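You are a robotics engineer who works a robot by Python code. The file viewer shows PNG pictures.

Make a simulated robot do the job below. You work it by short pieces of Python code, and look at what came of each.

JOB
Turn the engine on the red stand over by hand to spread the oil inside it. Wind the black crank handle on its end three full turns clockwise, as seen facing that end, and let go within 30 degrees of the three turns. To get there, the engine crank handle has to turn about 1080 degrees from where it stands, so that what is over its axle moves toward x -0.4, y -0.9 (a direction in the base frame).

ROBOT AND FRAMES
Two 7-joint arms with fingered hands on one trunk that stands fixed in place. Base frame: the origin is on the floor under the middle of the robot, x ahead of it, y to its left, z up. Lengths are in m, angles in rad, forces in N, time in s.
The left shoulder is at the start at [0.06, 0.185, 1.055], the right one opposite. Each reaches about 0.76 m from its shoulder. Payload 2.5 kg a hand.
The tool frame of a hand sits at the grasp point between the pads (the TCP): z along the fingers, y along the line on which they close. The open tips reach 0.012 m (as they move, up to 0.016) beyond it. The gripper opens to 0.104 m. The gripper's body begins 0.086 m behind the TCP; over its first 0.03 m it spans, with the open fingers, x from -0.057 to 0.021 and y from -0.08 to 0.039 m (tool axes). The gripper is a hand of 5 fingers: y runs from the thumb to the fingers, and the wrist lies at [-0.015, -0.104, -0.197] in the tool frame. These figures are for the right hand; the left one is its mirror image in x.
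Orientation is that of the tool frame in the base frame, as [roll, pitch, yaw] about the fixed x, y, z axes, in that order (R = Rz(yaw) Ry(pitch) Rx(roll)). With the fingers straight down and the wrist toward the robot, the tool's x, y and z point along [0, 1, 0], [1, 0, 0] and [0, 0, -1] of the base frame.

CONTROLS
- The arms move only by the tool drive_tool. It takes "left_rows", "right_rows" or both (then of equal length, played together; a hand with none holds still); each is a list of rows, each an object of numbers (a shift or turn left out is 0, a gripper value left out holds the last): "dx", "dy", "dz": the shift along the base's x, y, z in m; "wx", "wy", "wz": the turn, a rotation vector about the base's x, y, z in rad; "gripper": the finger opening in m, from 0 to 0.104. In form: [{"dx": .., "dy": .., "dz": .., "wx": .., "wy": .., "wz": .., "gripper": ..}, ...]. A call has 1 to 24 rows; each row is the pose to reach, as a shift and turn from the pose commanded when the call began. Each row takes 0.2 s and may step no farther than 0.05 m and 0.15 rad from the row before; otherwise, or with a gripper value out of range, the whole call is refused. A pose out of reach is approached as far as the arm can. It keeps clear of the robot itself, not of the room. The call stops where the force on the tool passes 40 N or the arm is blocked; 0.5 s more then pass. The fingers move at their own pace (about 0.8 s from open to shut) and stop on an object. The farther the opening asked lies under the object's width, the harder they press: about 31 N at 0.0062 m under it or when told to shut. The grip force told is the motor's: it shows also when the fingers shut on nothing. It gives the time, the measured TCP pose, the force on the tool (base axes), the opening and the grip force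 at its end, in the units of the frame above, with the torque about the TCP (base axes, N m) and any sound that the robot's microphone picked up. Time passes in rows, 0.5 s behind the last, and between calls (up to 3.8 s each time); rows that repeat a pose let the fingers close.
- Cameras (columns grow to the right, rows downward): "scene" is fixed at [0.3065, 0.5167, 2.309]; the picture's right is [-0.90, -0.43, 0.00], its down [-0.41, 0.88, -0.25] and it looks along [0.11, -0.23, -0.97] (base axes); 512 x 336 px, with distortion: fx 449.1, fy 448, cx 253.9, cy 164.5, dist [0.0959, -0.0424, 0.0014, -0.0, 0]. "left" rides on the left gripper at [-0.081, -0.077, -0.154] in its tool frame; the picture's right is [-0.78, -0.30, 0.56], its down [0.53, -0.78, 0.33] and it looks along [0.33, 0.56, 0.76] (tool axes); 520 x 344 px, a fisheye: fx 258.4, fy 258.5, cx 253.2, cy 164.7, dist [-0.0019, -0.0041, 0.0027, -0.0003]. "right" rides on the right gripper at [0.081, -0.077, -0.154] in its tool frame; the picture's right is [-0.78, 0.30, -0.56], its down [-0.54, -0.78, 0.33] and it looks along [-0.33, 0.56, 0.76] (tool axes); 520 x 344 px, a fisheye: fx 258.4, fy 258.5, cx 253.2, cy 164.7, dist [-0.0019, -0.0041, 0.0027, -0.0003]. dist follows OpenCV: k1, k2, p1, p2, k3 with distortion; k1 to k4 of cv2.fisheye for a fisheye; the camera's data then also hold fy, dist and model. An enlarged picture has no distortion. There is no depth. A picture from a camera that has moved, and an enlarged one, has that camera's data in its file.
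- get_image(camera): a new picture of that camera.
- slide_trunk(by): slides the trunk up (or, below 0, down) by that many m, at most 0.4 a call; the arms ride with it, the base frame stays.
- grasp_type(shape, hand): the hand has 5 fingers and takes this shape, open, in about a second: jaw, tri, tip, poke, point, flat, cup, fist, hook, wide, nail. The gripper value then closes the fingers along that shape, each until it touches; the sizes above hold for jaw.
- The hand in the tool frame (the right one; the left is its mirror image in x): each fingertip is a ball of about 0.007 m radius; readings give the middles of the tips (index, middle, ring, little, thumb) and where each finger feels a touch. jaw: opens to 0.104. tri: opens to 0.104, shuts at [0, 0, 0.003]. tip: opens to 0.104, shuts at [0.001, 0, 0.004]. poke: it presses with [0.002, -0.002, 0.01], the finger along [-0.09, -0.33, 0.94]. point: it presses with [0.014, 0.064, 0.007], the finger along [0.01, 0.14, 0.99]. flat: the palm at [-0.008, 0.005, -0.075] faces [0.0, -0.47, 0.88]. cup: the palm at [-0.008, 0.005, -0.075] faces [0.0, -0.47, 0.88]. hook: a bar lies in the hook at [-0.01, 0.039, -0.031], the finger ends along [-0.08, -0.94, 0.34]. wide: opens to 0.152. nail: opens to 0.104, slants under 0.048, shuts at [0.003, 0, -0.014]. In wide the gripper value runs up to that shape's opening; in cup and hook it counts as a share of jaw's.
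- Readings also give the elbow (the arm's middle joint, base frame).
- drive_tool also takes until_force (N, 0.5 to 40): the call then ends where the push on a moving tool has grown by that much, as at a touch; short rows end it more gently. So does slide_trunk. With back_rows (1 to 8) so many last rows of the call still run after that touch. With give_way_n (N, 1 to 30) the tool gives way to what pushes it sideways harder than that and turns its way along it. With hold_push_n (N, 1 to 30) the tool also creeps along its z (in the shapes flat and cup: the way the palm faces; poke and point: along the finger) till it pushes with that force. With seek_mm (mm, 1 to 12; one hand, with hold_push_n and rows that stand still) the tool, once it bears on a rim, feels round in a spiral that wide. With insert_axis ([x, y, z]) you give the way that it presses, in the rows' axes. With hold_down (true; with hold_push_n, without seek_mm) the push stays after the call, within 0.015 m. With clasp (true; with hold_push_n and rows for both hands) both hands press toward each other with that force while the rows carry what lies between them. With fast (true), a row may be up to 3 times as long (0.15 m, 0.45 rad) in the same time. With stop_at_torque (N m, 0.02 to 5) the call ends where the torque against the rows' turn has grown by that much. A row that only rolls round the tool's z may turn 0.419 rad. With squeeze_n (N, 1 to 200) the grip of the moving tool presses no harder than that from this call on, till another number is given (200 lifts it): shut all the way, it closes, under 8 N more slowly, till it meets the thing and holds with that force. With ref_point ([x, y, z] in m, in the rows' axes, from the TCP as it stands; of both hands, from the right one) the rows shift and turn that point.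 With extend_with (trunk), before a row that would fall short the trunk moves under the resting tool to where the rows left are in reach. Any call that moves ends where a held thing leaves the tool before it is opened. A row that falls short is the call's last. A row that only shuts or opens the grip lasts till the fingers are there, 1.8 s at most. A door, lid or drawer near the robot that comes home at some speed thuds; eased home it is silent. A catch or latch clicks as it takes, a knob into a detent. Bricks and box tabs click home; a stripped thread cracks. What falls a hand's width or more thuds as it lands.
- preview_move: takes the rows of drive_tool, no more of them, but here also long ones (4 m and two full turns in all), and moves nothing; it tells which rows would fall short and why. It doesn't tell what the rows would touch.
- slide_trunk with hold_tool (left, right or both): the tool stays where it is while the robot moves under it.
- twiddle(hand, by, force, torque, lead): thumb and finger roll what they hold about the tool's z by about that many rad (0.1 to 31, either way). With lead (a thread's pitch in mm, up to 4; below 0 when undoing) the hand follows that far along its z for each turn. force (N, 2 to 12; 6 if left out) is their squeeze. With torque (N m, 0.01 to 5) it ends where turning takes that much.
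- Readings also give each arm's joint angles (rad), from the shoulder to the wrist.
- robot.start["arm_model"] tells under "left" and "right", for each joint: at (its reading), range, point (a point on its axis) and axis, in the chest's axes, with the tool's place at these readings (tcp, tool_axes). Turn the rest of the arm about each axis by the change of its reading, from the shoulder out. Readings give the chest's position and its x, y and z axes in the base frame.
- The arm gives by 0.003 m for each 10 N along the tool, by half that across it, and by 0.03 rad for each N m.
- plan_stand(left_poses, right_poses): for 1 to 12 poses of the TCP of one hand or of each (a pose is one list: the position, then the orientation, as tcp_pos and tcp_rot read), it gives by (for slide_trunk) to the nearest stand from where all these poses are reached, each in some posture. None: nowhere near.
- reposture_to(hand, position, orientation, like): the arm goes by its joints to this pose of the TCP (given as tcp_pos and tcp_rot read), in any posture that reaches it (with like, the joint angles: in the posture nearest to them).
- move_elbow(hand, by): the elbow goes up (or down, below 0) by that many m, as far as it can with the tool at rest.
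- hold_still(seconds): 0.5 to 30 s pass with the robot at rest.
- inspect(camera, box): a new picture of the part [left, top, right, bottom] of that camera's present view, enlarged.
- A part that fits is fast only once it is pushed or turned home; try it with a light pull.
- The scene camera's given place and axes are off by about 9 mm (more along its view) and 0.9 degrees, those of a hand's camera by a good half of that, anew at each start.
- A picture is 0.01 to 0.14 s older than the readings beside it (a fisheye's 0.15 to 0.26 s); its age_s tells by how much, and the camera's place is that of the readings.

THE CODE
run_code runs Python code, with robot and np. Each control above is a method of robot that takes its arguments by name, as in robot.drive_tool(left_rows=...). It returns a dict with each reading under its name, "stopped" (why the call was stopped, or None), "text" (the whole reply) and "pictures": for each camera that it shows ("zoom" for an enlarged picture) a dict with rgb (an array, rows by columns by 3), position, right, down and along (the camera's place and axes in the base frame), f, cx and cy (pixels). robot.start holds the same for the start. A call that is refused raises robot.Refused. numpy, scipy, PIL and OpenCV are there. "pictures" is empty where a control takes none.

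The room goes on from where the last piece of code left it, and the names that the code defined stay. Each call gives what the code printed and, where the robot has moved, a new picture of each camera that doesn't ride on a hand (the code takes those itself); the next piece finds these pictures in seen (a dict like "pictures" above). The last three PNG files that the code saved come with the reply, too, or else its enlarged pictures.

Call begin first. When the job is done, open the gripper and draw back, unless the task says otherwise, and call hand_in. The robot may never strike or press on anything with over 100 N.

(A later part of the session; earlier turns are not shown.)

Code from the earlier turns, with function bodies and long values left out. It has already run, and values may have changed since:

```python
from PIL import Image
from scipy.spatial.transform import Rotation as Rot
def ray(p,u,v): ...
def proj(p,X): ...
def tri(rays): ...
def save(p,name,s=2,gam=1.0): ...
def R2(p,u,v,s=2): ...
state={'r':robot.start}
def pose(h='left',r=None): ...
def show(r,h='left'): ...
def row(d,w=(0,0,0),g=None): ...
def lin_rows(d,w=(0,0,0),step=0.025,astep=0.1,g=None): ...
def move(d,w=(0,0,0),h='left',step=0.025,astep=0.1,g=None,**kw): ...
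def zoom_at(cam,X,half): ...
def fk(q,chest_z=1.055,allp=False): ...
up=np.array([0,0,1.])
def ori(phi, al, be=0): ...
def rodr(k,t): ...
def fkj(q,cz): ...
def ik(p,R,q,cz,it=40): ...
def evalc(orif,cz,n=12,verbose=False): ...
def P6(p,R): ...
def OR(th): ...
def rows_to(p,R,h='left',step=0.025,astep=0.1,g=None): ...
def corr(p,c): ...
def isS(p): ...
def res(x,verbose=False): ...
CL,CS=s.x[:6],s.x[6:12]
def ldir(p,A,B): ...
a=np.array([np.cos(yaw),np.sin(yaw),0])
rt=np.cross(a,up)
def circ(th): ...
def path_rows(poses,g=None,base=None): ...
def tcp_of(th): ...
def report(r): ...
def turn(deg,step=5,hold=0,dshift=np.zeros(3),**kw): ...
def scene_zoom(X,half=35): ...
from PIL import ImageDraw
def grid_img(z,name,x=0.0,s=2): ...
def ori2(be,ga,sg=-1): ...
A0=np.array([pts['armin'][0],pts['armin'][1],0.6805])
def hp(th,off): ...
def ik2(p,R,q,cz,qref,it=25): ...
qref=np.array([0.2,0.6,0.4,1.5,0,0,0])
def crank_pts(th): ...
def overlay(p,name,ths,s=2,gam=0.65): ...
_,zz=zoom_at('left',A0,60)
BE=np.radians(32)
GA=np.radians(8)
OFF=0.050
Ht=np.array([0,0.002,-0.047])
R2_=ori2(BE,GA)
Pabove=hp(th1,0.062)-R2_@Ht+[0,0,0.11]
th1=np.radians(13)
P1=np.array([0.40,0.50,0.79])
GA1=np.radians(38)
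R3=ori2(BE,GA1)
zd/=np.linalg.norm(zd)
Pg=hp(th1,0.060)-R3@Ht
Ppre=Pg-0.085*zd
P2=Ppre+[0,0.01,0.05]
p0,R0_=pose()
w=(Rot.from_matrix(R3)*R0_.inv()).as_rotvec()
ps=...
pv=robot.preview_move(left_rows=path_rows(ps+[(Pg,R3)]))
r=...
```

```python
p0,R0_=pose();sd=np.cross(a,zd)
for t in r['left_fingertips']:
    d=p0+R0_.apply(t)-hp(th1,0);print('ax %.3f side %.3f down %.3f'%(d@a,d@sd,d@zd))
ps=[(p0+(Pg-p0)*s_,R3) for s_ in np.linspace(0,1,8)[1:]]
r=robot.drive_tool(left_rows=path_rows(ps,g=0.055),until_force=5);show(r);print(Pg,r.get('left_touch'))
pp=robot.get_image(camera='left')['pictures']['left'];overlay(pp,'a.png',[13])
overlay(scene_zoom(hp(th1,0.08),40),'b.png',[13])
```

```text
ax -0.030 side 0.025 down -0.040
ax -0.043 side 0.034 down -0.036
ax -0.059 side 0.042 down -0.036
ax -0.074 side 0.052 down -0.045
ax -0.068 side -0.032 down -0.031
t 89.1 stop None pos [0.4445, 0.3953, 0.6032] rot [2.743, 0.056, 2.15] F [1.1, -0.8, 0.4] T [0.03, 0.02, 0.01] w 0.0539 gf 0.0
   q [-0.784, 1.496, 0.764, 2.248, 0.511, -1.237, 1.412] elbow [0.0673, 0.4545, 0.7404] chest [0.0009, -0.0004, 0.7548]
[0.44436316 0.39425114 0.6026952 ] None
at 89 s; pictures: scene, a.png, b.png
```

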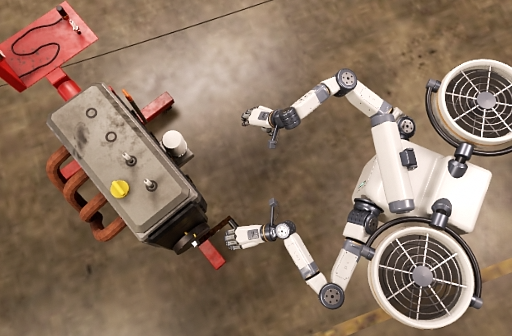

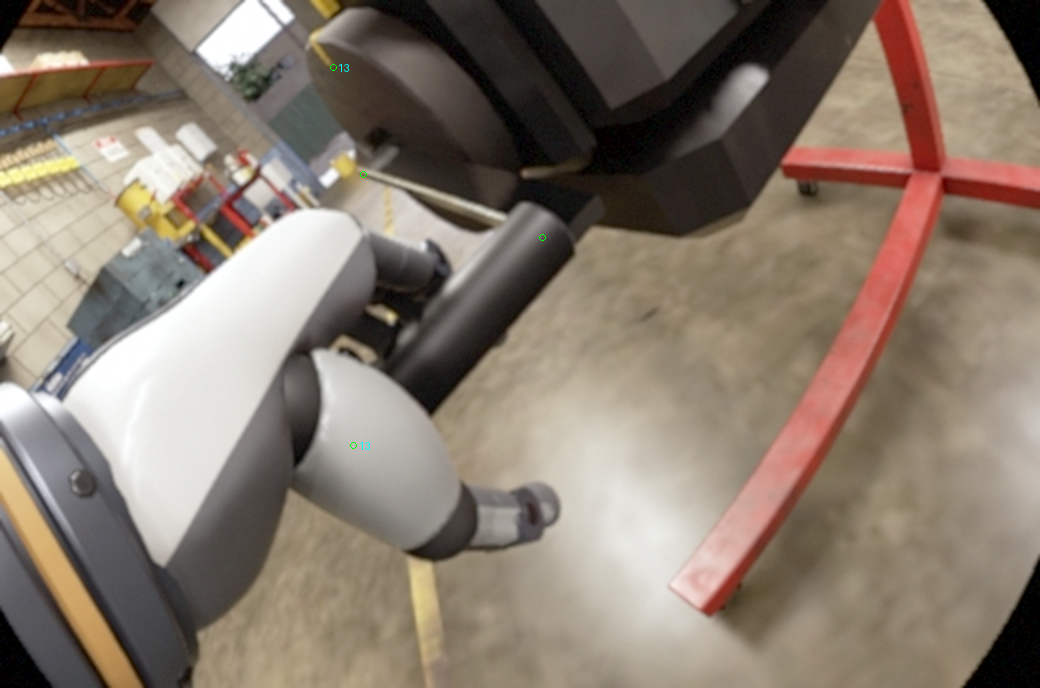

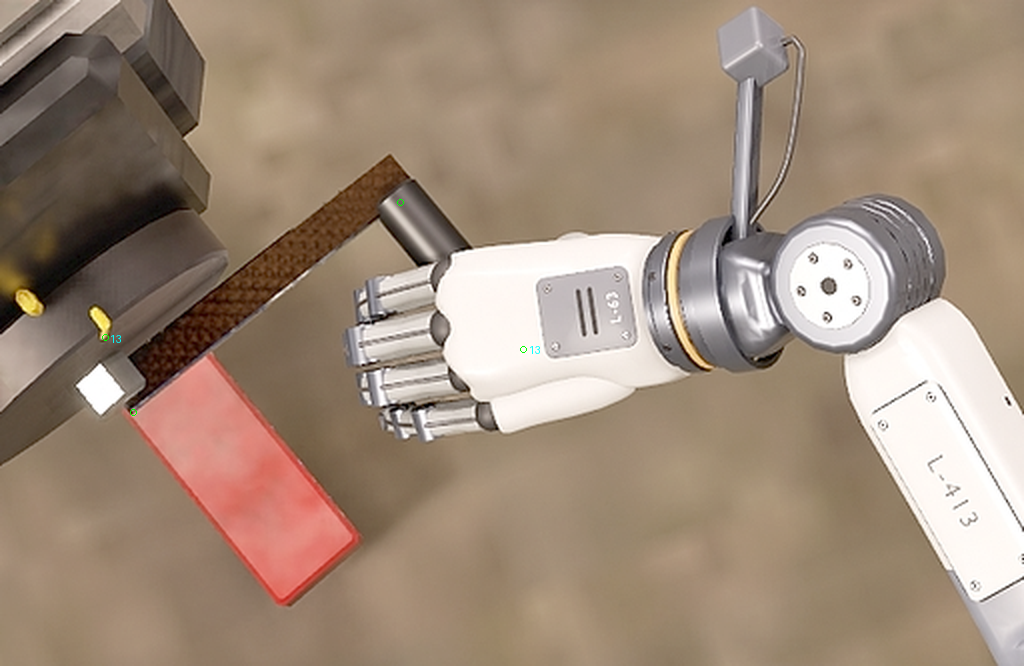

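```python
OFF=0.049
r=robot.drive_tool(left_rows=[row([0,0,0],g=g) for g in (0.035,0.02,0.01,0.003,0.003)]);show(r);print(r['left_fingertips'],r.get('left_touch'))
ps=[(hp(th1,OFF)-R3@Ht,R3)]+[(hp(th1,OFF)-ori2(BE,g)@Ht,ori2(BE,g)) for g in np.linspace(GA1,GA,7)[1:]]
pv=robot.preview_move(left_rows=path_rows(ps+[(hp(t,OFF)-R2_@Ht,R2_) for t in th1+np.arange(1,18)*2*np.pi/17]));print(pv['text'])
r=robot.drive_tool(left_rows=path_rows(ps),until_force=6);show(r);print(ps[-1][0],r['left_fingertips'],r.get('left_touch'))
pp=robot.get_image(camera='left')['pictures']['left'];overlay(pp,'a.png',[13])
overlay(scene_zoom(hp(th1,0.08),40),'b.png',[13])
```

```text
t 92.3 stop None pos [0.4448, 0.3957, 0.6036] rot [2.746, 0.058, 2.153] F [1.4, 1.5, 1.4] T [-0.11, 0.08, 0.03] w 0.0042 gf 0.0
   q [-0.784, 1.497, 0.766, 2.246, 0.517, -1.237, 1.412] elbow [0.0673, 0.4545, 0.7404] chest [0.0009, -0.0004, 0.7548]
[[-0.0063, 0.0088, 0.004], [0.0106, 0.0082, 0.004], [0.0265, 0.0084, -0.0005], [0.0423, 0.0107, -0.012], [-0.0001, -0.0089, 0.0015]] [[-0.0119, 0.0213, -0.0387], None, None, None, None]
every row is in reach
left fingertips at the last pose, as now bent (base frame): [[0.475, 0.406, 0.618], [0.465, 0.419, 0.621], [0.455, 0.43, 0.628], [0.441, 0.436, 0.64], [0.46, 0.405, 0.607]]
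t 93.9 stop stopped in row 4 (left hand): the force on the tool changed by as much as was asked; the commanded pose now lies on the row's line, as far along as the tool got pos [0.4572, 0.397, 0.605] rot [2.633, -0.002, 2.154] F [1.5, 1.3, 1.0] T [-0.11, 0.05, 0.03] w 0.0035 gf 0.0
   q [-0.812, 1.578, 0.693, 2.253, 0.335, -1.262, 1.534] elbow [0.0794, 0.4531, 0.752] chest [0.0009, -0.0004, 0.7548]
[0.46289262 0.40795949 0.61500235] [[-0.0054, 0.0087, 0.0046], [0.0106, 0.0082, 0.004], [0.0269, 0.0097, 0.0013], [0.0423, 0.0107, -0.012], [0.0, -0.009, 0.0026]] [[-0.0124, 0.0182, -0.0396], None, None, None, None]
at 94 s; pictures: scene, a.png, b.png
```

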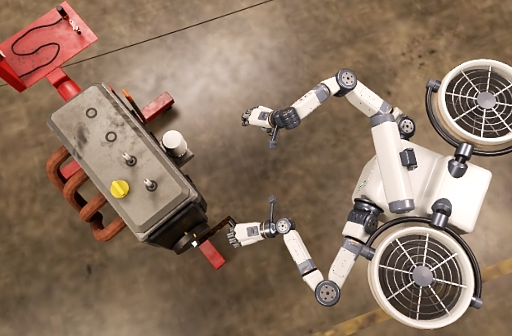

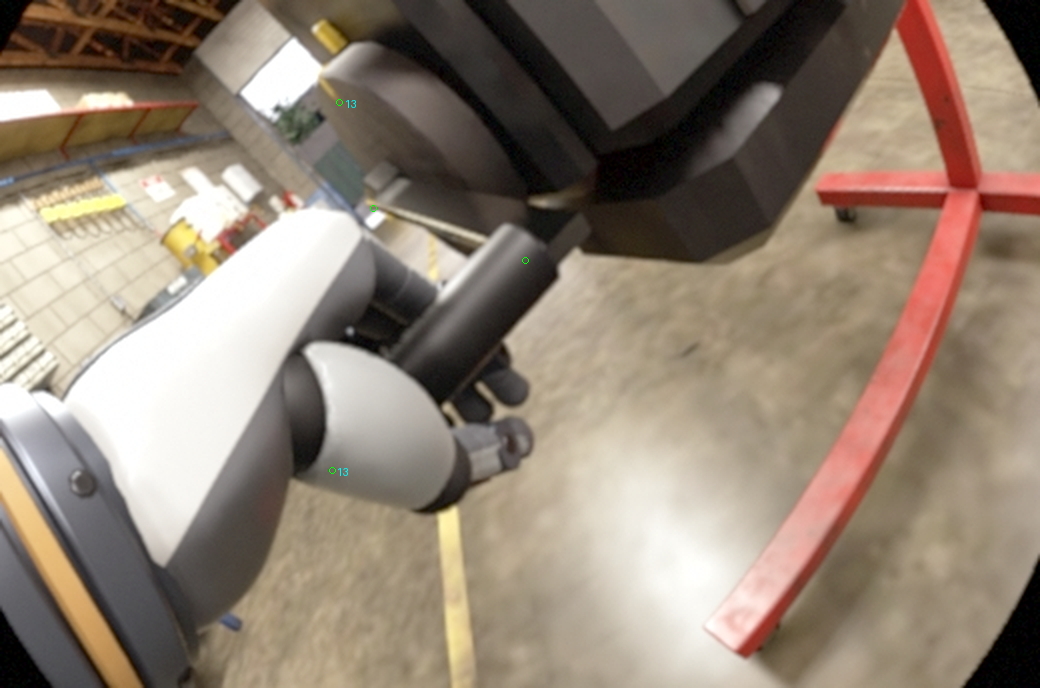

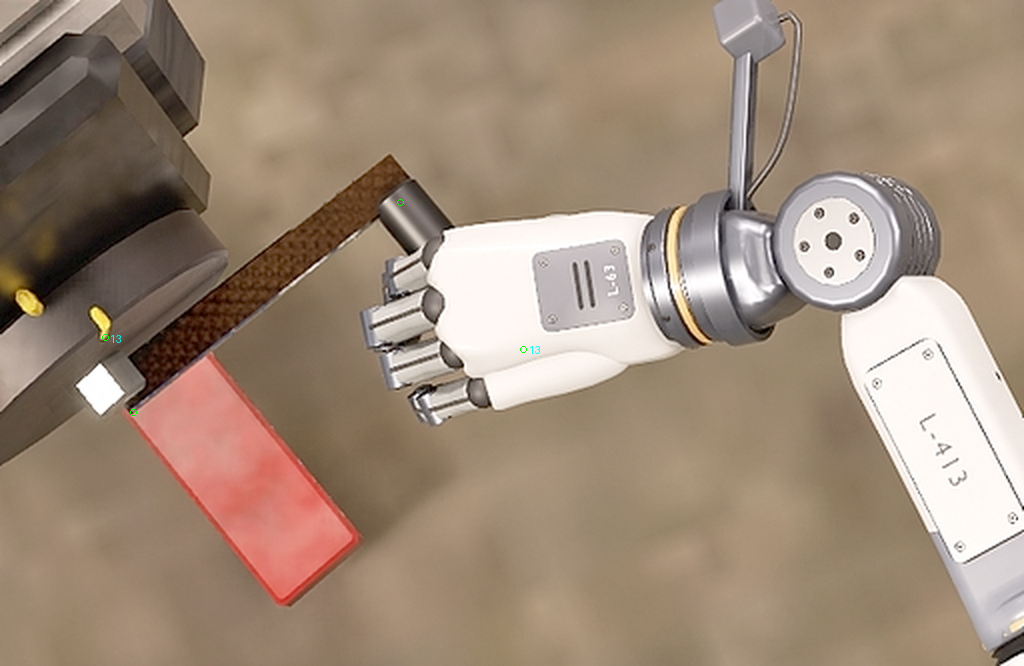

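```python
Hrot=np.array([0,0.002,-0.047])
def ORi(ga):
    global Ht
    s_=Ht;Ht=Hrot;R=ori2(BE,ga);Ht=s_;return R
Ht=np.array([0,-0.002,-0.050])
ps=[(hp(th1,OFF)-ORi(g)@Ht,ORi(g)) for g in np.linspace(np.radians(28),GA,6)]
r=robot.drive_tool(left_rows=path_rows(ps)+path_rows(ps[-1:])*2);show(r);print(ps[-1][0],r.get('left_touch'))
def Hpos(r=None):
    p,R=pose('left',r);return p+R.apply(Ht)
def rel(r=None,th=None):
    d=Hpos(r)-hp(th1 if th is None else th,OFF);return np.array([d@rt,d[2],d@a])
print('rel',rel().round(4))
probe=[]
def goto_rel(v,**kw):
    p,R=pose();t=hp(th1,OFF)-R2_@Ht+v[0]*rt+v[1]*up
    rows=path_rows([(t,R2_)]);r=robot.drive_tool(left_rows=rows*2,**kw);state['r']=r;return r
for ang in [0,180,90,270,45,225,135,315]:
    d=np.cos(np.radians(ang))*rt+np.sin(np.radians(ang))*up
    r=robot.drive_tool(left_rows=[row(d*0.002*k) for k in range(1,16)],until_force=3.5);state['r']=r
    F=np.array(r['left_wrist_force']);v=rel();probe.append((ang,v,F))
    print(ang,'rel',(v*1000).round(1),'F',np.array([F@rt,F[2],F@a]).round(1),r.get('left_touch'),r['stopped'] is not None)
    goto_rel([0,0])
show(state['r'])
```

```text
t 95.6 stop None pos [0.4675, 0.4086, 0.617] rot [2.286, -0.224, 2.188] F [0.5, 1.0, 0.6] T [-0.01, -0.02, 0.02] w 0.004 gf 0.1
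   q [-0.997, 1.738, 0.55, 2.244, -0.197, -1.454, 1.749] elbow [0.1158, 0.4464, 0.7732] chest [0.0003, -0.0005, 0.7606]
[0.46701403 0.41060161 0.61601878] None
rel [0.0018 0.0009 0.0014]
0 rel [3.4 1.2 1.4] F [-3.   2.6  0.4] [[-0.0127, 0.0201, -0.038], None, None, None, None] True
180 rel [-8.1 -2.  -0.9] F [ 2.5 -1.8 -1.1] [None, None, None, None, [0.0022, -0.0211, -0.0577]] True
90 rel [-0.3  4.6  0. ] F [ 1.7 -2.8  1.9] [None, None, None, None, [0.0022, -0.0223, -0.0499]] True
270 rel [-1.7 -4.6  0.3] F [-1.5  2.1  0.4] [[-0.0116, 0.0201, -0.0455], None, None, None, None] True
45 rel [10.4  9.1 -0.6] F [ 0.2 -0.2 -0.5] [[-0.0112, 0.0173, -0.0249], None, None, None, [0.0011, -0.0154, -0.032]] True
225 rel [-13.9 -14.9   1.6] F [-0.4  1.4 -0.1] None True
135 rel [-3.5  1.6 -1.3] F [ 2.8 -2.8 -1.9] [None, None, None, None, [0.0025, -0.0211, -0.0523]] True
315 rel [ 3.1 -1.9 -0. ] F [-3.8  2.4  0.3] [[-0.0138, 0.0215, -0.0416], None, None, None, None] True
t 115.5 stop None pos [0.4677, 0.4099, 0.6145] rot [2.286, -0.226, 2.187] F [0.7, 0.1, 1.1] T [-0.04, 0.03, 0.01] w 0.0034 gf 0.0
   q [-0.833, 1.85, 0.293, 2.231, -0.182, -1.48, 1.894] elbow [0.1318, 0.4442, 0.8082] chest [0.0001, -0.0002, 0.7686]
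at 115 s; pictures: scene
```

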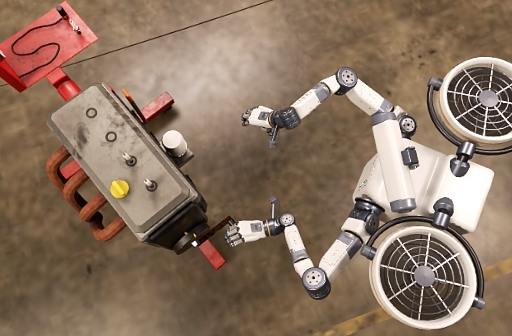

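```python
r=robot.move_elbow(hand='left',by=-0.22);show(r);print('rel',rel().round(4),r.get('left_touch'))
r=robot.drive_tool(left_rows=[row([0,0,0],g=0.002)]*3);show(r);print(r['left_fingertips'])
sv=(rt+up)/np.sqrt(2);cv=-0.002*rt-0.0015*up
def et_(th):return -np.sin(th)*rt-np.cos(th)*up
def er_(th):return np.cos(th)*rt-np.sin(th)*up
LAG=np.radians(4)
def voff(th): 
    c=et_(th-LAG)@sv
    return cv+sv*0.016*np.tanh(2.5*c)/np.tanh(2.5)
def tcp2(th): return hp(th,OFF)+voff(th)-R2_@Ht
st={'th':th1,'cmd':pose()[0],'R':pose()[1]};log=[]
def report2(r):
    th=st['th'];h=Hpos(r)-voff(th);d=h-(A0-OFF*a);ang=np.arctan2(-d[2],d@rt);ang=th+(ang-th+np.pi)%(2*np.pi)-np.pi
    F=np.array(r.get('left_mean force',r['left_wrist_force']));T=np.array(r['left_wrist_torque'])
    p,R=pose('left',r)
    log.append((th,ang,h,F,T))
    tc=r.get('left_touch');
    print('cmd %.0f ang %.1f r %.4f ax %.4f | Ft %.1f Fr %.1f Fa %.1f | w %.4f gf %.1f | rot err %.3f chest %.3f stop %s'%(np.degrees(th),np.degrees(ang),d@er_(ang),d@a,F@et_(ang),F@er_(ang),F@a,r['left_grip_width'],r['left_grasp_force'],(R*Rot.from_matrix(R2_).inv()).magnitude(),r['chest position'][2],r['stopped']))
    print('    touch',tc and [(i,t) for i,t in enumerate(tc) if t],'q',np.round(r['left_joint angles'],2))
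    for l in r['text'].split('\n'):
        if any(k in l for k in('sound','short','hear','thud','click')): print('   ',l)
def turn2(to_deg,step=4,hold=2,check=True,**kw):
    t0=st['th'];t1=np.radians(to_deg);n=int(np.ceil(abs(np.degrees(t1-t0))/step-1e-6));ts=t0+(t1-t0)*np.arange(1,n+1)/n
    rows=path_rows([(tcp2(t),R2_) for t in ts],base=(st['cmd'],st['R']));rows+=[rows[-1]]*hold
    if check:
        pv=robot.preview_move(left_rows=rows)
        if 'every row is in reach' not in pv['text']: print(pv['text']);return None
    r=robot.drive_tool(left_rows=rows,**kw);state['r']=r
    st['th']=ts[-1];st['cmd']=tcp2(ts[-1]);st['R']=Rot.from_matrix(R2_)
    report2(r);return r
def ok(r,fm=30): return r is not None and r['stopped'] is None and np.linalg.norm(r.get('left_mean force',r['left_wrist_force']))<fm and r['left_grip_width']<0.016
for t in (16,25,35,45):
    r=turn2(t,step=3 if t>16 else 1)
    if not ok(r):break
pp=robot.get_image(camera='left')['pictures']['left'];overlay(pp,'a.png',[40])
overlay(scene_zoom(hp(np.radians(45),0.05),40),'b.png',[35,40,45])
```

```text
t 116.4 stop None pos [0.4677, 0.4098, 0.6146] rot [2.284, -0.226, 2.187] F [0.0, -0.9, 0.1] T [0.0, -0.01, 0.0] w 0.0045 gf 0.0
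   q [-0.99, 1.752, 0.513, 2.236, -0.211, -1.459, 1.778] elbow [0.1205, 0.4477, 0.7844] chest [0.0005, 0.0011, 0.7656]
rel [ 0.0007 -0.0016  0.0011] None
t 117.7 stop None pos [0.4678, 0.4103, 0.6142] rot [2.283, -0.223, 2.188] F [-0.3, 1.8, -0.1] T [-0.03, -0.08, 0.01] w 0.0001 gf 30.9
   q [-0.99, 1.752, 0.511, 2.234, -0.215, -1.457, 1.785] elbow [0.1169, 0.4479, 0.7837] chest [0.0005, 0.0012, 0.7657]
[[-0.0078, 0.0053, 0.0037], [0.0103, 0.0021, 0.0016], [0.028, -0.0002, 0.0], [0.0435, 0.0021, -0.0123], [0.0003, 0.0018, -0.0008]]
cmd 16 ang 14.2 r 0.1500 ax 0.0010 | Ft -7.0 Fr -1.7 Fa -0.1 | w 0.0001 gf 31.2 | rot err 0.009 chest 0.770 stop None
    touch [(0, [-0.0149, 0.0204, -0.0608]), (4, [-0.0028, -0.0133, -0.0734])] q [-1.04  1.77  0.5   2.16 -0.25 -1.41  1.87]
cmd 25 ang 20.6 r 0.1502 ax 0.0004 | Ft -17.5 Fr 0.3 Fa -1.9 | w 0.0001 gf 30.6 | rot err 0.014 chest 0.771 stop None
    touch [(0, [-0.0135, 0.0206, -0.0631])] q [-1.02  1.87  0.36  2.1  -0.26 -1.43  2.02]
cmd 35 ang 30.7 r 0.1497 ax 0.0011 | Ft -18.9 Fr 3.4 Fa -2.2 | w 0.0001 gf 30.6 | rot err 0.014 chest 0.768 stop None
    touch [(0, [-0.0142, 0.0207, -0.0631]), (4, [-0.0027, -0.0133, -0.0711])] q [-1.05  2.01  0.24  2.02 -0.24 -1.44  2.22]
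cmd 45 ang 40.8 r 0.1493 ax 0.0026 | Ft -18.8 Fr 1.5 Fa -0.6 | w 0.0001 gf 31.1 | rot err 0.012 chest 0.770 stop None
    touch [(4, [-0.0036, -0.0143, -0.0757])] q [-1.16  2.08  0.24  1.9  -0.24 -1.42  2.34]
at 123 s; pictures: scene, a.png, b.png
```

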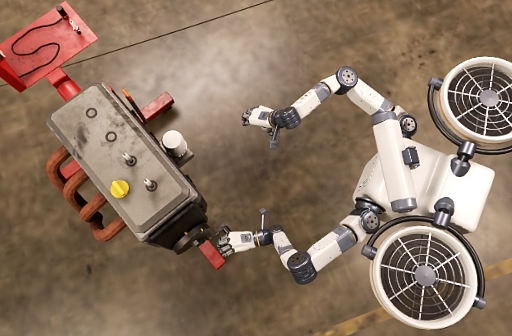

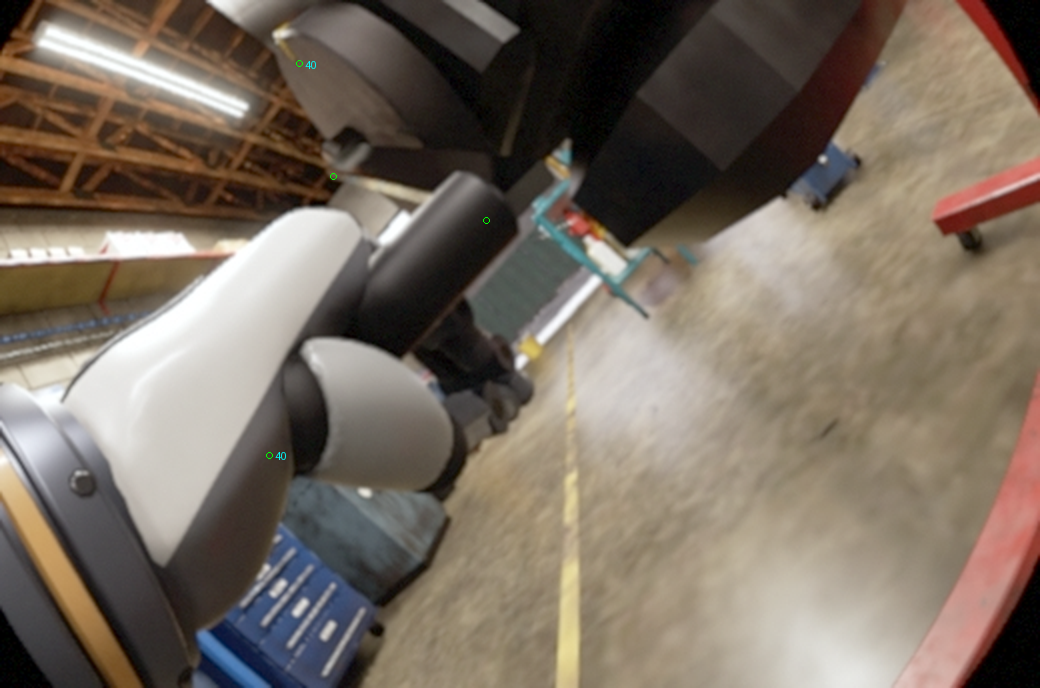

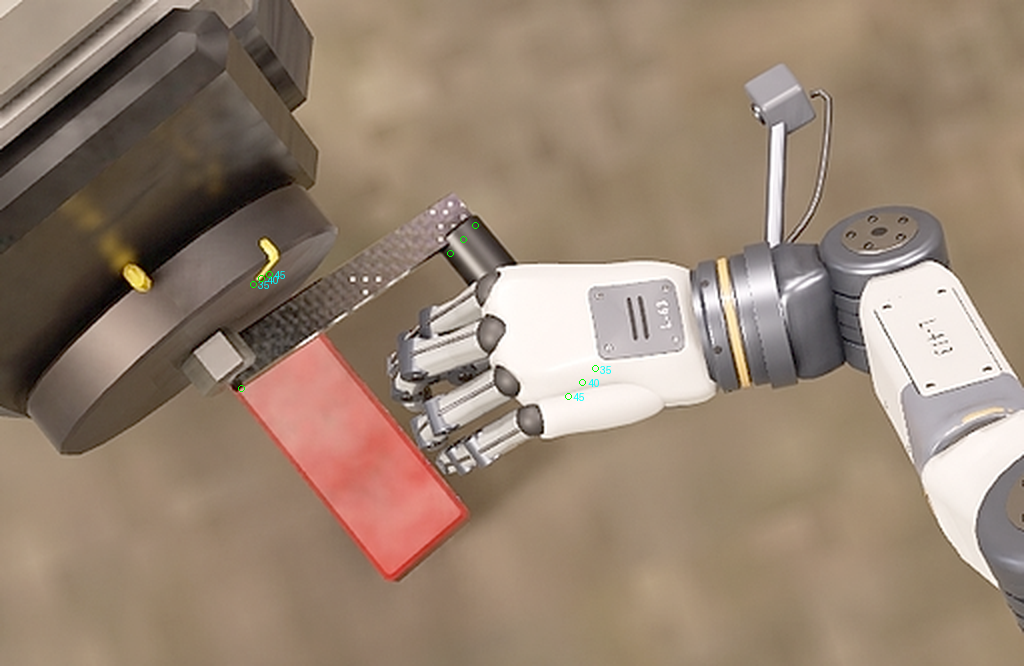

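```python
def pv_ahead(deg,n=24):
    ts=st['th']+np.radians(deg)*np.arange(1,n+1)/n
    print(robot.preview_move(left_rows=path_rows([(tcp2(t),R2_) for t in ts],base=(st['cmd'],st['R'])))['text'].split('\n')[0])
pv_ahead(120);pv_ahead(360)
for t in (70,95):
    r=turn2(t,step=3)
    if not ok(r):break
print(r['left_elbow'] if r else None)
```

```text
left hand would fall short: row 2, 3, 4, 5, 6, 7, 8, 9, 10, 11, 12, 13, 14, 15, 16, 17, 18, 19, 20, 21, 22, 23, 24 (row 2: joint 1 at its end (1 is at the shoulder); short by 0.012 m and 0.0 rad; another posture of the arm reaches the last pose; with extend_with the robot looks for a place from which the rows are in reach)
left hand would fall short: row 1, 2, 3, 4, 5, 6, 7, 8, 15, 16, 17, 18, 19, 20, 21 (row 1: joint 1 at its end (1 is at the shoulder); short by 0.024 m and 0.0 rad; another posture of the arm reaches the last pose; with extend_with the robot looks for a place from which the rows are in reach)
left hand would fall short: row 3, 4, 5, 6, 7, 8, 9, 10, 11 (row 3: joint 1 at its end (1 is at the shoulder); short by 0.008 m and 0.0 rad; another posture of the arm reaches the last pose; with extend_with the robot looks for a place from which the rows are in reach)
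left fingertips at the last pose, as now bent (base frame): [[0.523, 0.508, 0.498], [0.511, 0.518, 0.499], [0.496, 0.532, 0.504], [0.482, 0.537, 0.516], [0.515, 0.509, 0.501]]
None
at 123 s; pictures: scene
```

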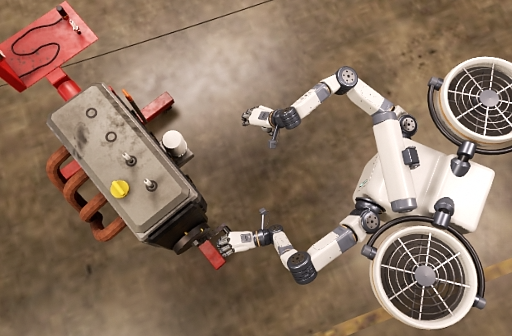

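```python
r=state['r'];qn=np.array(r['left_joint angles']);p,R=pose();Rm=R.as_matrix()
pp,RR,J,P=fkj(qn,r['chest position'][2]);print(pp,p,P[3],P[5])
def swing(q,cz,n=120,verbose=False):
    # follow the null space so that the elbow sinks
    q=q.copy();out=[];prev=None
    for i in range(n):
        for k in range(4):
            pp,RR,J,P=fkj(q,cz);e=np.r_[p-pp,Rot.from_matrix(Rm@RR.T).as_rotvec()];q=q+np.linalg.pinv(J,1e-4)@e
        pp,RR,J,P=fkj(q,cz);nv=np.linalg.svd(J)[2][-1]
        if prev is None:
            if fkj(q+0.01*nv,cz)[3][3][2]>P[3][2]:nv=-nv
        elif nv@prev<0:nv=-nv
        prev=nv;out.append((q.copy(),P[3]));q=q+0.05*nv
    return out
for cz in [0.77,0.73,0.70,0.68,0.66,0.64,0.62]:
    q=qn.copy()
    for c in np.linspace(0.77,cz,10):
        for k in range(4):
            pp,RR,J,P=fkj(q,c);e=np.r_[p-pp,Rot.from_matrix(Rm@RR.T).as_rotvec()];q=q+np.linalg.pinv(J,1e-4)@e
    o=swing(q,cz)
    print(cz,'start',q.round(2))
    for qq,el in o[::20]:print('     ',qq.round(2),el.round(3))
```

```text
[0.48922876 0.45343265 0.5374714 ] [0.4897 0.452  0.5398] [0.1931249  0.4178858  0.80645676] [0.30875486 0.33178521 0.58921842]
0.77 start [-1.16  2.08  0.24  1.91 -0.24 -1.43  2.33]
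      [-1.16  2.08  0.24  1.91 -0.24 -1.43  2.33] [0.193 0.418 0.807]
      [-1.65  1.81  0.94  1.91 -0.41 -1.32  2.01] [0.138 0.444 0.752]
      [-2.29  1.77  1.68  1.91 -0.47 -1.26  1.87] [0.116 0.446 0.723]
      [-2.93  1.85  2.43  1.91 -0.53 -1.18  1.71] [0.093 0.441 0.687]
      [-3.28  2.25  3.07  1.91 -0.62 -0.93  1.28] [0.056 0.394 0.598]
      [-3.21  2.78  3.44  1.91 -0.51 -0.62  0.61] [0.063 0.286 0.519]
0.73 start [-0.92  2.02  0.15  2.   -0.22 -1.37  2.21]
      [-0.92  2.02  0.15  2.   -0.22 -1.37  2.21] [0.167 0.427 0.786]
      [-1.42  1.73  0.85  2.   -0.34 -1.28  1.89] [0.12  0.449 0.726]
      [-2.09  1.7   1.58  2.   -0.37 -1.25  1.79] [0.107 0.45  0.703]
      [-2.76  1.74  2.31  2.   -0.4  -1.21  1.68] [0.095 0.449 0.68 ]
      [-3.25  2.03  3.    2.   -0.46 -1.07  1.35] [0.067 0.426 0.607]
      [-3.21  2.6   3.37  2.   -0.42 -0.8   0.68] [0.064 0.329 0.501]
0.7 start [-0.73  1.98  0.07  2.06 -0.18 -1.32  2.11]
      [-0.73  1.98  0.07  2.06 -0.18 -1.32  2.11] [0.147 0.432 0.768]
      [-1.21  1.69  0.75  2.05 -0.27 -1.25  1.79] [0.107 0.452 0.702]
      [-1.9   1.65  1.48  2.05 -0.29 -1.23  1.71] [0.099 0.453 0.685]
      [-2.58  1.67  2.2   2.05 -0.3  -1.21  1.64] [0.093 0.452 0.67 ]
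      [-3.18  1.85  2.92  2.05 -0.34 -1.15  1.43] [0.076 0.444 0.622]
      [-3.2   2.42  3.32  2.05 -0.35 -0.94  0.78] [0.068 0.366 0.499]
0.68 start [-0.6   1.97  0.02  2.08 -0.14 -1.29  2.05]
      [-0.6   1.97  0.02  2.08 -0.14 -1.29  2.05] [0.135 0.434 0.755]
      [-1.06  1.66  0.67  2.08 -0.22 -1.23  1.71] [0.099 0.453 0.684]
      [-1.75  1.63  1.4   2.08 -0.23 -1.22  1.65] [0.094 0.453 0.671]
      [-2.44  1.63  2.11  2.08 -0.24 -1.21  1.61] [0.09  0.453 0.661]
      [-3.1   1.73  2.84  2.08 -0.26 -1.18  1.48] [0.081 0.45  0.632]
      [-3.19  2.28  3.29  2.08 -0.29 -1.02  0.87] [0.07  0.392 0.506]
0.66 start [-0.47  1.97 -0.04  2.11 -0.09 -1.26  2.  ]
      [-0.47  1.97 -0.04  2.11 -0.09 -1.26  2.  ] [0.125 0.434 0.744]
      [-0.88  1.63  0.58  2.11 -0.16 -1.22  1.63] [0.092 0.454 0.664]
      [-1.57  1.61  1.3   2.11 -0.17 -1.21  1.59] [0.089 0.454 0.654]
      [-2.27  1.61  2.01  2.11 -0.17 -1.21  1.56] [0.087 0.454 0.648]
      [-2.96  1.65  2.73  2.11 -0.18 -1.2   1.5 ] [0.083 0.453 0.634]
      [-3.19  2.12  3.25  2.11 -0.22 -1.1   0.98] [0.073 0.417 0.521]
0.64 start [-0.36  1.99 -0.08  2.13 -0.04 -1.23  1.96]
      [-0.36  1.99 -0.08  2.13 -0.04 -1.23  1.96] [0.116 0.433 0.733]
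      [-0.69  1.61  0.47  2.13 -0.1  -1.21  1.54] [0.086 0.454 0.643]
      [-1.39  1.59  1.19  2.13 -0.1  -1.2   1.52] [0.085 0.455 0.637]
      [-2.09  1.59  1.9   2.13 -0.1  -1.2   1.5 ] [0.084 0.455 0.634]
      [-2.79  1.6   2.61  2.13 -0.11 -1.2   1.48] [0.083 0.454 0.628]
      [-3.18  1.94  3.2   2.13 -0.15 -1.16  1.11] [0.076 0.438 0.544]
0.62 start [-0.26  2.01 -0.12  2.14  0.02 -1.2   1.93]
      [-0.26  2.01 -0.12  2.14  0.02 -1.2   1.93] [0.108 0.43  0.724]
      [-0.48  1.59  0.35  2.14 -0.03 -1.2   1.46] [0.082 0.455 0.622]
      [-1.18  1.58  1.06  2.14 -0.04 -1.2   1.44] [0.082 0.455 0.618]
      [-1.89  1.58  1.77  2.14 -0.04 -1.2   1.44] [0.082 0.455 0.617]
      [-2.59  1.58  2.48  2.14 -0.04 -1.2   1.43] [0.081 0.455 0.615]
      [-3.17  1.74  3.15  2.14 -0.06 -1.19  1.25] [0.079 0.451 0.575]
at 123 s; pictures: none, as the robot has not moved
```

```python
th2=np.radians(39);Hc=Ht.copy()
for ga,cz in [(30,0.70),(40,0.70),(50,0.70),(40,0.67),(30,0.66),(20,0.64),(50,0.74)]:
    q=qn.copy()
    for s_ in np.linspace(0,1,15):
        Rm=ORi(GA+(np.radians(ga)-GA)*s_);p=hp(th2,OFF)-Rm@Hc;c=0.77+(cz-0.77)*s_
        for k in range(4):
            pp,RR,J,P=fkj(q,c);e=np.r_[p-pp,Rot.from_matrix(Rm@RR.T).as_rotvec()];q=q+np.linalg.pinv(J,1e-4)@e
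    o=swing(q,cz,81)
    print(ga,cz)
    for qq,el in o[::16]:print('     ',qq.round(2),el.round(3))
```

```text
30 0.7
      [-0.27  1.96 -0.11  2.13  0.31 -1.02  1.93] [0.106 0.436 0.79 ]
      [-0.39  1.59  0.23  2.13  0.31 -1.14  1.52] [0.081 0.455 0.701]
      [-0.95  1.58  0.8   2.13  0.31 -1.14  1.51] [0.081 0.455 0.698]
      [-1.51  1.57  1.36  2.13  0.31 -1.14  1.5 ] [0.081 0.455 0.697]
      [-2.08  1.57  1.93  2.13  0.31 -1.14  1.5 ] [0.081 0.455 0.696]
      [-2.64  1.58  2.5   2.13  0.31 -1.14  1.5 ] [0.081 0.455 0.696]
40 0.7
      [-0.19  2.01 -0.15  2.08  0.55 -0.85  1.88] [0.1   0.431 0.806]
      [ 0.13  1.6  -0.21  2.08  0.57 -1.08  1.44] [0.079 0.455 0.707]
      [ 0.7   1.58 -0.77  2.08  0.57 -1.09  1.42] [0.078 0.455 0.701]
      [ 1.27  1.58 -1.33  2.08  0.56 -1.1   1.41] [0.078 0.455 0.699]
      [ 1.84  1.58 -1.9   2.08  0.56 -1.1   1.41] [0.078 0.455 0.698]
      [ 2.4   1.58 -2.46  2.08  0.56 -1.1   1.4 ] [0.078 0.455 0.697]
50 0.7
      [-0.16  2.09 -0.19  2.01  0.84 -0.67  1.78] [0.1   0.421 0.826]
      [ 0.08  1.63 -0.11  2.01  0.83 -1.03  1.35] [0.079 0.455 0.714]
      [ 0.66  1.58 -0.65  2.01  0.82 -1.07  1.31] [0.079 0.455 0.702]
      [ 1.22  1.58 -1.22  2.01  0.82 -1.07  1.31] [0.079 0.455 0.701]
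      [ 1.79  1.58 -1.78  2.01  0.82 -1.08  1.31] [0.079 0.455 0.7  ]
      [ 2.36  1.58 -2.34  2.01  0.82 -1.08  1.3 ] [0.079 0.455 0.699]
40 0.67
      [-0.09  2.08 -0.18  2.08  0.68 -0.82  1.81] [0.092 0.423 0.795]
      [ 0.17  1.62 -0.15  2.08  0.67 -1.12  1.36] [0.078 0.455 0.684]
      [ 0.75  1.58 -0.7   2.08  0.66 -1.15  1.32] [0.078 0.455 0.673]
      [ 1.32  1.58 -1.26  2.08  0.66 -1.15  1.32] [0.078 0.455 0.672]
      [ 1.88  1.58 -1.83  2.08  0.66 -1.16  1.32] [0.078 0.455 0.671]
      [ 2.45  1.58 -2.39  2.08  0.66 -1.16  1.31] [0.078 0.455 0.669]
30 0.66
      [-0.12  2.04 -0.15  2.14  0.46 -0.97  1.86] [0.093 0.427 0.776]
      [ 0.18  1.61 -0.19  2.14  0.45 -1.17  1.4 ] [0.078 0.455 0.669]
      [ 0.76  1.58 -0.75  2.14  0.45 -1.19  1.37] [0.078 0.455 0.662]
      [ 1.32  1.58 -1.31  2.14  0.45 -1.19  1.37] [0.078 0.455 0.661]
      [ 1.89  1.58 -1.88  2.14  0.45 -1.19  1.37] [0.078 0.455 0.66 ]
      [ 2.46  1.58 -2.44  2.14  0.44 -1.19  1.36] [0.078 0.455 0.658]
20 0.64
      [-0.13  2.04 -0.14  2.19  0.3  -1.1   1.87] [0.095 0.428 0.755]
      [ 0.14  1.59 -0.15  2.19  0.27 -1.23  1.39] [0.079 0.455 0.645]
      [ 0.71  1.58 -0.71  2.19  0.26 -1.24  1.37] [0.079 0.455 0.641]
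      [ 1.27  1.57 -1.28  2.19  0.26 -1.24  1.37] [0.079 0.455 0.64 ]
      [ 1.84  1.57 -1.84  2.19  0.26 -1.24  1.37] [0.079 0.455 0.64 ]
      [ 2.4   1.57 -2.41  2.19  0.26 -1.24  1.37] [0.079 0.455 0.639]
50 0.74
      [-0.3   2.   -0.14  2.    0.65 -0.7   1.88] [0.111 0.432 0.838]
      [-0.32  1.6   0.16  2.    0.7  -0.96  1.45] [0.082 0.455 0.744]
      [-0.88  1.58  0.74  2.    0.7  -0.98  1.43] [0.081 0.455 0.738]
      [-1.44  1.58  1.3   2.    0.7  -0.98  1.42] [0.081 0.455 0.737]
      [-2.01  1.58  1.87  2.    0.7  -0.98  1.42] [0.081 0.455 0.737]
      [-2.57  1.58  2.44  2.    0.7  -0.98  1.42] [0.081 0.455 0.736]
at 123 s; pictures: none, as the robot has not moved
```

```python
r=turn2(39,step=2,check=False)
Hc=Ht-R2_.T@(cv-0.009*sv);print(Hc)
def pose_at(th,ga):
    R=ORi(np.radians(ga));return hp(np.radians(th),OFF)-R@Hc,R
ps=[pose_at(39,g) for g in np.linspace(8,34,7)]
rows=path_rows(ps,base=(st['cmd'],st['R']))
r=robot.drive_tool(left_rows=rows+[rows[-1]]*2);show(r);print(r.get('left_touch'),r['left_mean force'])
if r['stopped'] is None and np.linalg.norm(r['left_mean force'])<12:
    r=robot.slide_trunk(by=0.70-r['chest position'][2],hold_tool='left');show(r)
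    r=robot.move_elbow(hand='left',by=-0.25);show(r);print(r['text'][:300])
print(ps[-1][0])
```

```text
cmd 39 ang 38.2 r 0.1483 ax -0.0010 | Ft 0.9 Fr 0.9 Fa 0.4 | w 0.0001 gf 18.3 | rot err 0.003 chest 0.771 stop None
    touch [(0, [-0.0146, 0.0188, -0.0582]), (4, [-0.0018, -0.0148, -0.0678])] q [-1.13  2.07  0.23  1.94 -0.23 -1.44  2.3 ]
[-0.00234344 -0.00031692 -0.06111185]
t 126.3 stop None pos [0.474, 0.4264, 0.5335] rot [2.677, 0.024, 2.153] F [0.9, 2.7, -1.1] T [-0.08, -0.15, 0.19] w 0.0001 gf 31.5
   q [-0.688, 1.927, 0.072, 2.023, 0.124, -0.984, 2.154] elbow [0.134, 0.4366, 0.8335] chest [0.0002, -0.0004, 0.7701]
[[-0.0132, 0.0182, -0.0518], None, None, None, [0.0011, -0.0156, -0.0575]] [1.92, 0.88, -2.21]
t 128.1 stop None pos [0.474, 0.4268, 0.5334] rot [2.676, 0.021, 2.154] F [1.2, 0.1, -1.3] T [-0.01, -0.1, 0.28] w 0.0001 gf 31.2
   q [-0.293, 2.033, -0.147, 2.098, 0.349, -0.922, 2.028] elbow [0.1098, 0.4281, 0.8073] chest [-0.0002, 0.0006, 0.6998]
t 129.5 stop None pos [0.4708, 0.4293, 0.5346] rot [2.681, 0.013, 2.156] F [9.5, -1.6, -2.5] T [0.11, 0.26, 0.42] w 0.0001 gf 30.7
   q [-0.115, 1.574, -0.045, 2.098, 0.372, -1.098, 1.504] elbow [0.0798, 0.4539, 0.7028] chest [-0.0002, 0.0003, 0.7034]
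clock: 129.5
left_tcp_pos: [0.4708, 0.4293, 0.5346]
left_tcp_rot: [2.681, 0.013, 2.156]
left_wrist_force: [9.5, -1.6, -2.5]
left_wrist_torque: [0.11, 0.26, 0.42]
left_grip_width: 0.0001
left_grasp_force: 30.7
left_shape: jaw
left_fingertips: [[-0.0075, 0.0028, 0.0035], [0.0121, -0.0014, 0.0014], [0.
[0.47401215 0.42560912 0.5312059 ]
at 130 s; pictures: scene
```

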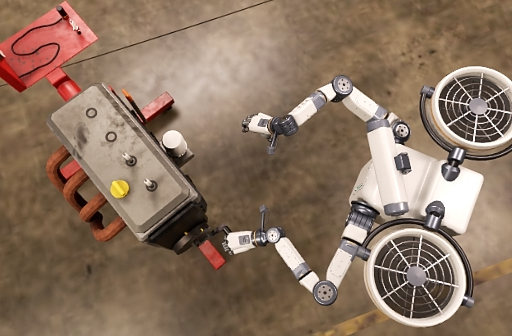

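```python
r=robot.drive_tool(left_rows=[row([0.003,-0.002,0])]*3);show(r);print(r['left_mean force'])
r=robot.move_elbow(hand='left',by=-0.06);show(r)
print([l for l in r['text'].split('\n') if not l.startswith(('left_','right_'))])
```

```text
t 130.2 stop None pos [0.476, 0.4258, 0.5327] rot [2.677, 0.025, 2.156] F [-8.4, 4.1, 0.2] T [-0.26, -0.47, 0.09] w 0.0001 gf 31.1
   q [-0.049, 1.333, 0.03, 2.089, 0.337, -1.176, 1.265] elbow [0.0768, 0.448, 0.6419] chest [-0.0006, 0.0004, 0.7036]
[-7.58, 3.24, -0.23]
t 131.1 stop None pos [0.4761, 0.4258, 0.5325] rot [2.68, 0.028, 2.156] F [-4.9, 2.9, -0.9] T [-0.21, -0.38, 0.14] w 0.0001 gf 31.4
   q [0.005, 1.108, 0.127, 2.089, 0.3, -1.253, 1.025] elbow [0.0815, 0.4333, 0.5842] chest [-0.0, 0.0007, 0.7036]
['clock: 131.1', 'trunk travel left (down, up): [-0.099, 0.841]', 'chest position: [-0.0, 0.0007, 0.7036]', 'chest axes: [[1.0, 0.0, 0.0002], [0.0, 1.0, -0.0002], [-0.0002, 0.0002, 1.0]]']
at 131 s; pictures: scene
```

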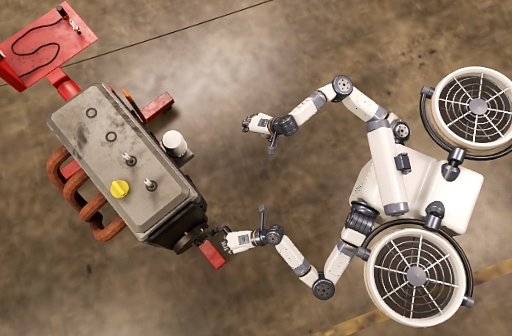

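```python
r=robot.drive_tool(left_rows=[row([-0.003,0.002,0])]*3);show(r);print(r['left_mean force'])
r=robot.move_elbow(hand='left',by=-0.09);show(r)
b=pose_at(39,34);ps=[pose_at(39,g) for g in np.linspace(34,8,7)[1:]]
rows=path_rows(ps,base=(b[0],Rot.from_matrix(b[1])))
r=robot.drive_tool(left_rows=rows+[rows[-1]]*2);show(r);print(r.get('left_touch'),r['left_mean force'],ps[-1][0],P6(*ps[-1]))
st['cmd']=ps[-1][0];st['R']=Rot.from_matrix(R2_)
pv_ahead(120);pv_ahead(360);pv_ahead(720)
```

```text
t 131.9 stop None pos [0.4741, 0.4278, 0.5322] rot [2.686, 0.02, 2.157] F [6.0, 0.0, 0.1] T [-0.07, 0.11, 0.41] w 0.0001 gf 31.3
   q [0.002, 1.114, 0.129, 2.091, 0.305, -1.262, 1.023] elbow [0.0805, 0.4262, 0.5844] chest [0.0002, 0.0006, 0.7037]
[6.37, 0.46, 0.08]
t 133.1 stop None pos [0.4745, 0.4276, 0.5321] rot [2.687, 0.021, 2.158] F [4.3, -0.4, 0.1] T [-0.09, 0.04, 0.41] w 0.0001 gf 31.4
   q [0.155, 0.66, 0.297, 2.089, 0.162, -1.372, 0.545] elbow [0.1101, 0.3523, 0.4981] chest [0.0007, 0.0009, 0.7046]
t 134.9 stop None pos [0.4828, 0.4463, 0.5463] rot [2.299, -0.219, 2.203] F [3.5, -1.3, -4.8] T [-0.09, -0.03, 0.62] w 0.0001 gf 31.2
   q [-0.016, 0.572, 0.246, 2.1, -0.325, -0.962, 0.579] elbow [0.0777, 0.3339, 0.4797] chest [0.0008, 0.0009, 0.7046]
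[[-0.0135, 0.0187, -0.0537], None, None, None, [0.0005, -0.0157, -0.0597]] [2.78, 0.52, -3.56] [0.48309305 0.44508316 0.54729723] [0.4830930473873527, 0.44508316352851973, 0.5472972329536232, 2.288335352751588, -0.2181804046583824, 2.186916770635958]
every row is in reach
every row is in reach
every row is in reach
at 135 s; pictures: scene
```

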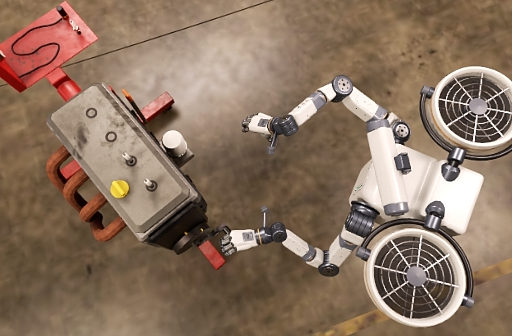

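```python
def voff(th): 
    c=et_(th-LAG)@sv
    return cv-0.007*sv+sv*0.010*np.tanh(2.0*c)/np.tanh(2.0)
for t in (60,90,120,150,180):
    r=turn2(t,step=3)
    if not ok(r):break
pp=robot.get_image(camera='left')['pictures']['left'];overlay(pp,'a.png',[175])
overlay(scene_zoom(hp(np.radians(t),0.05),45),'b.png',[t-10,t])
```

```text
cmd 60 ang 56.1 r 0.1488 ax 0.0008 | Ft -19.6 Fr 9.6 Fa -2.1 | w 0.0001 gf 30.9 | rot err 0.031 chest 0.705 stop None
    touch [(0, [-0.0135, 0.0181, -0.0642]), (4, [-0.004, -0.0136, -0.0732])] q [-0.02  0.55  0.28  1.89 -0.39 -0.7   0.64]
cmd 90 ang 86.8 r 0.1516 ax 0.0015 | Ft -22.0 Fr 5.9 Fa -1.8 | w 0.0001 gf 30.8 | rot err 0.044 chest 0.705 stop None
    touch [(4, [-0.0047, -0.0137, -0.075])] q [ 0.13  0.6   0.3   1.5  -0.39 -0.44  0.65]
cmd 120 ang 116.2 r 0.1543 ax -0.0010 | Ft -23.1 Fr 3.1 Fa 3.8 | w 0.0001 gf 30.9 | rot err 0.043 chest 0.705 stop None
    touch [(0, [-0.0133, 0.0175, -0.0662]), (4, [-0.0047, -0.0133, -0.0731])] q [ 0.39  0.74  0.19  1.11 -0.28 -0.26  0.6 ]
cmd 150 ang 147.1 r 0.1568 ax -0.0004 | Ft -22.9 Fr 14.0 Fa 1.4 | w 0.0001 gf 30.9 | rot err 0.025 chest 0.704 stop None
    touch [(0, [-0.0133, 0.0167, -0.0539]), (4, [0.0003, -0.0171, -0.0632])] q [ 0.78  0.95 -0.23  0.78  0.08 -0.18  0.5 ]
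cmd 180 ang 178.4 r 0.1553 ax -0.0004 | Ft -22.6 Fr 1.9 Fa 2.7 | w 0.0001 gf 31.0 | rot err 0.027 chest 0.708 stop None
    touch [(0, [-0.0132, 0.0175, -0.0498]), (4, [-0.0008, -0.0176, -0.0566])] q [ 1.16  1.04 -0.62  0.64  0.56 -0.23  0.18]
at 147 s; pictures: scene, a.png, b.png
```

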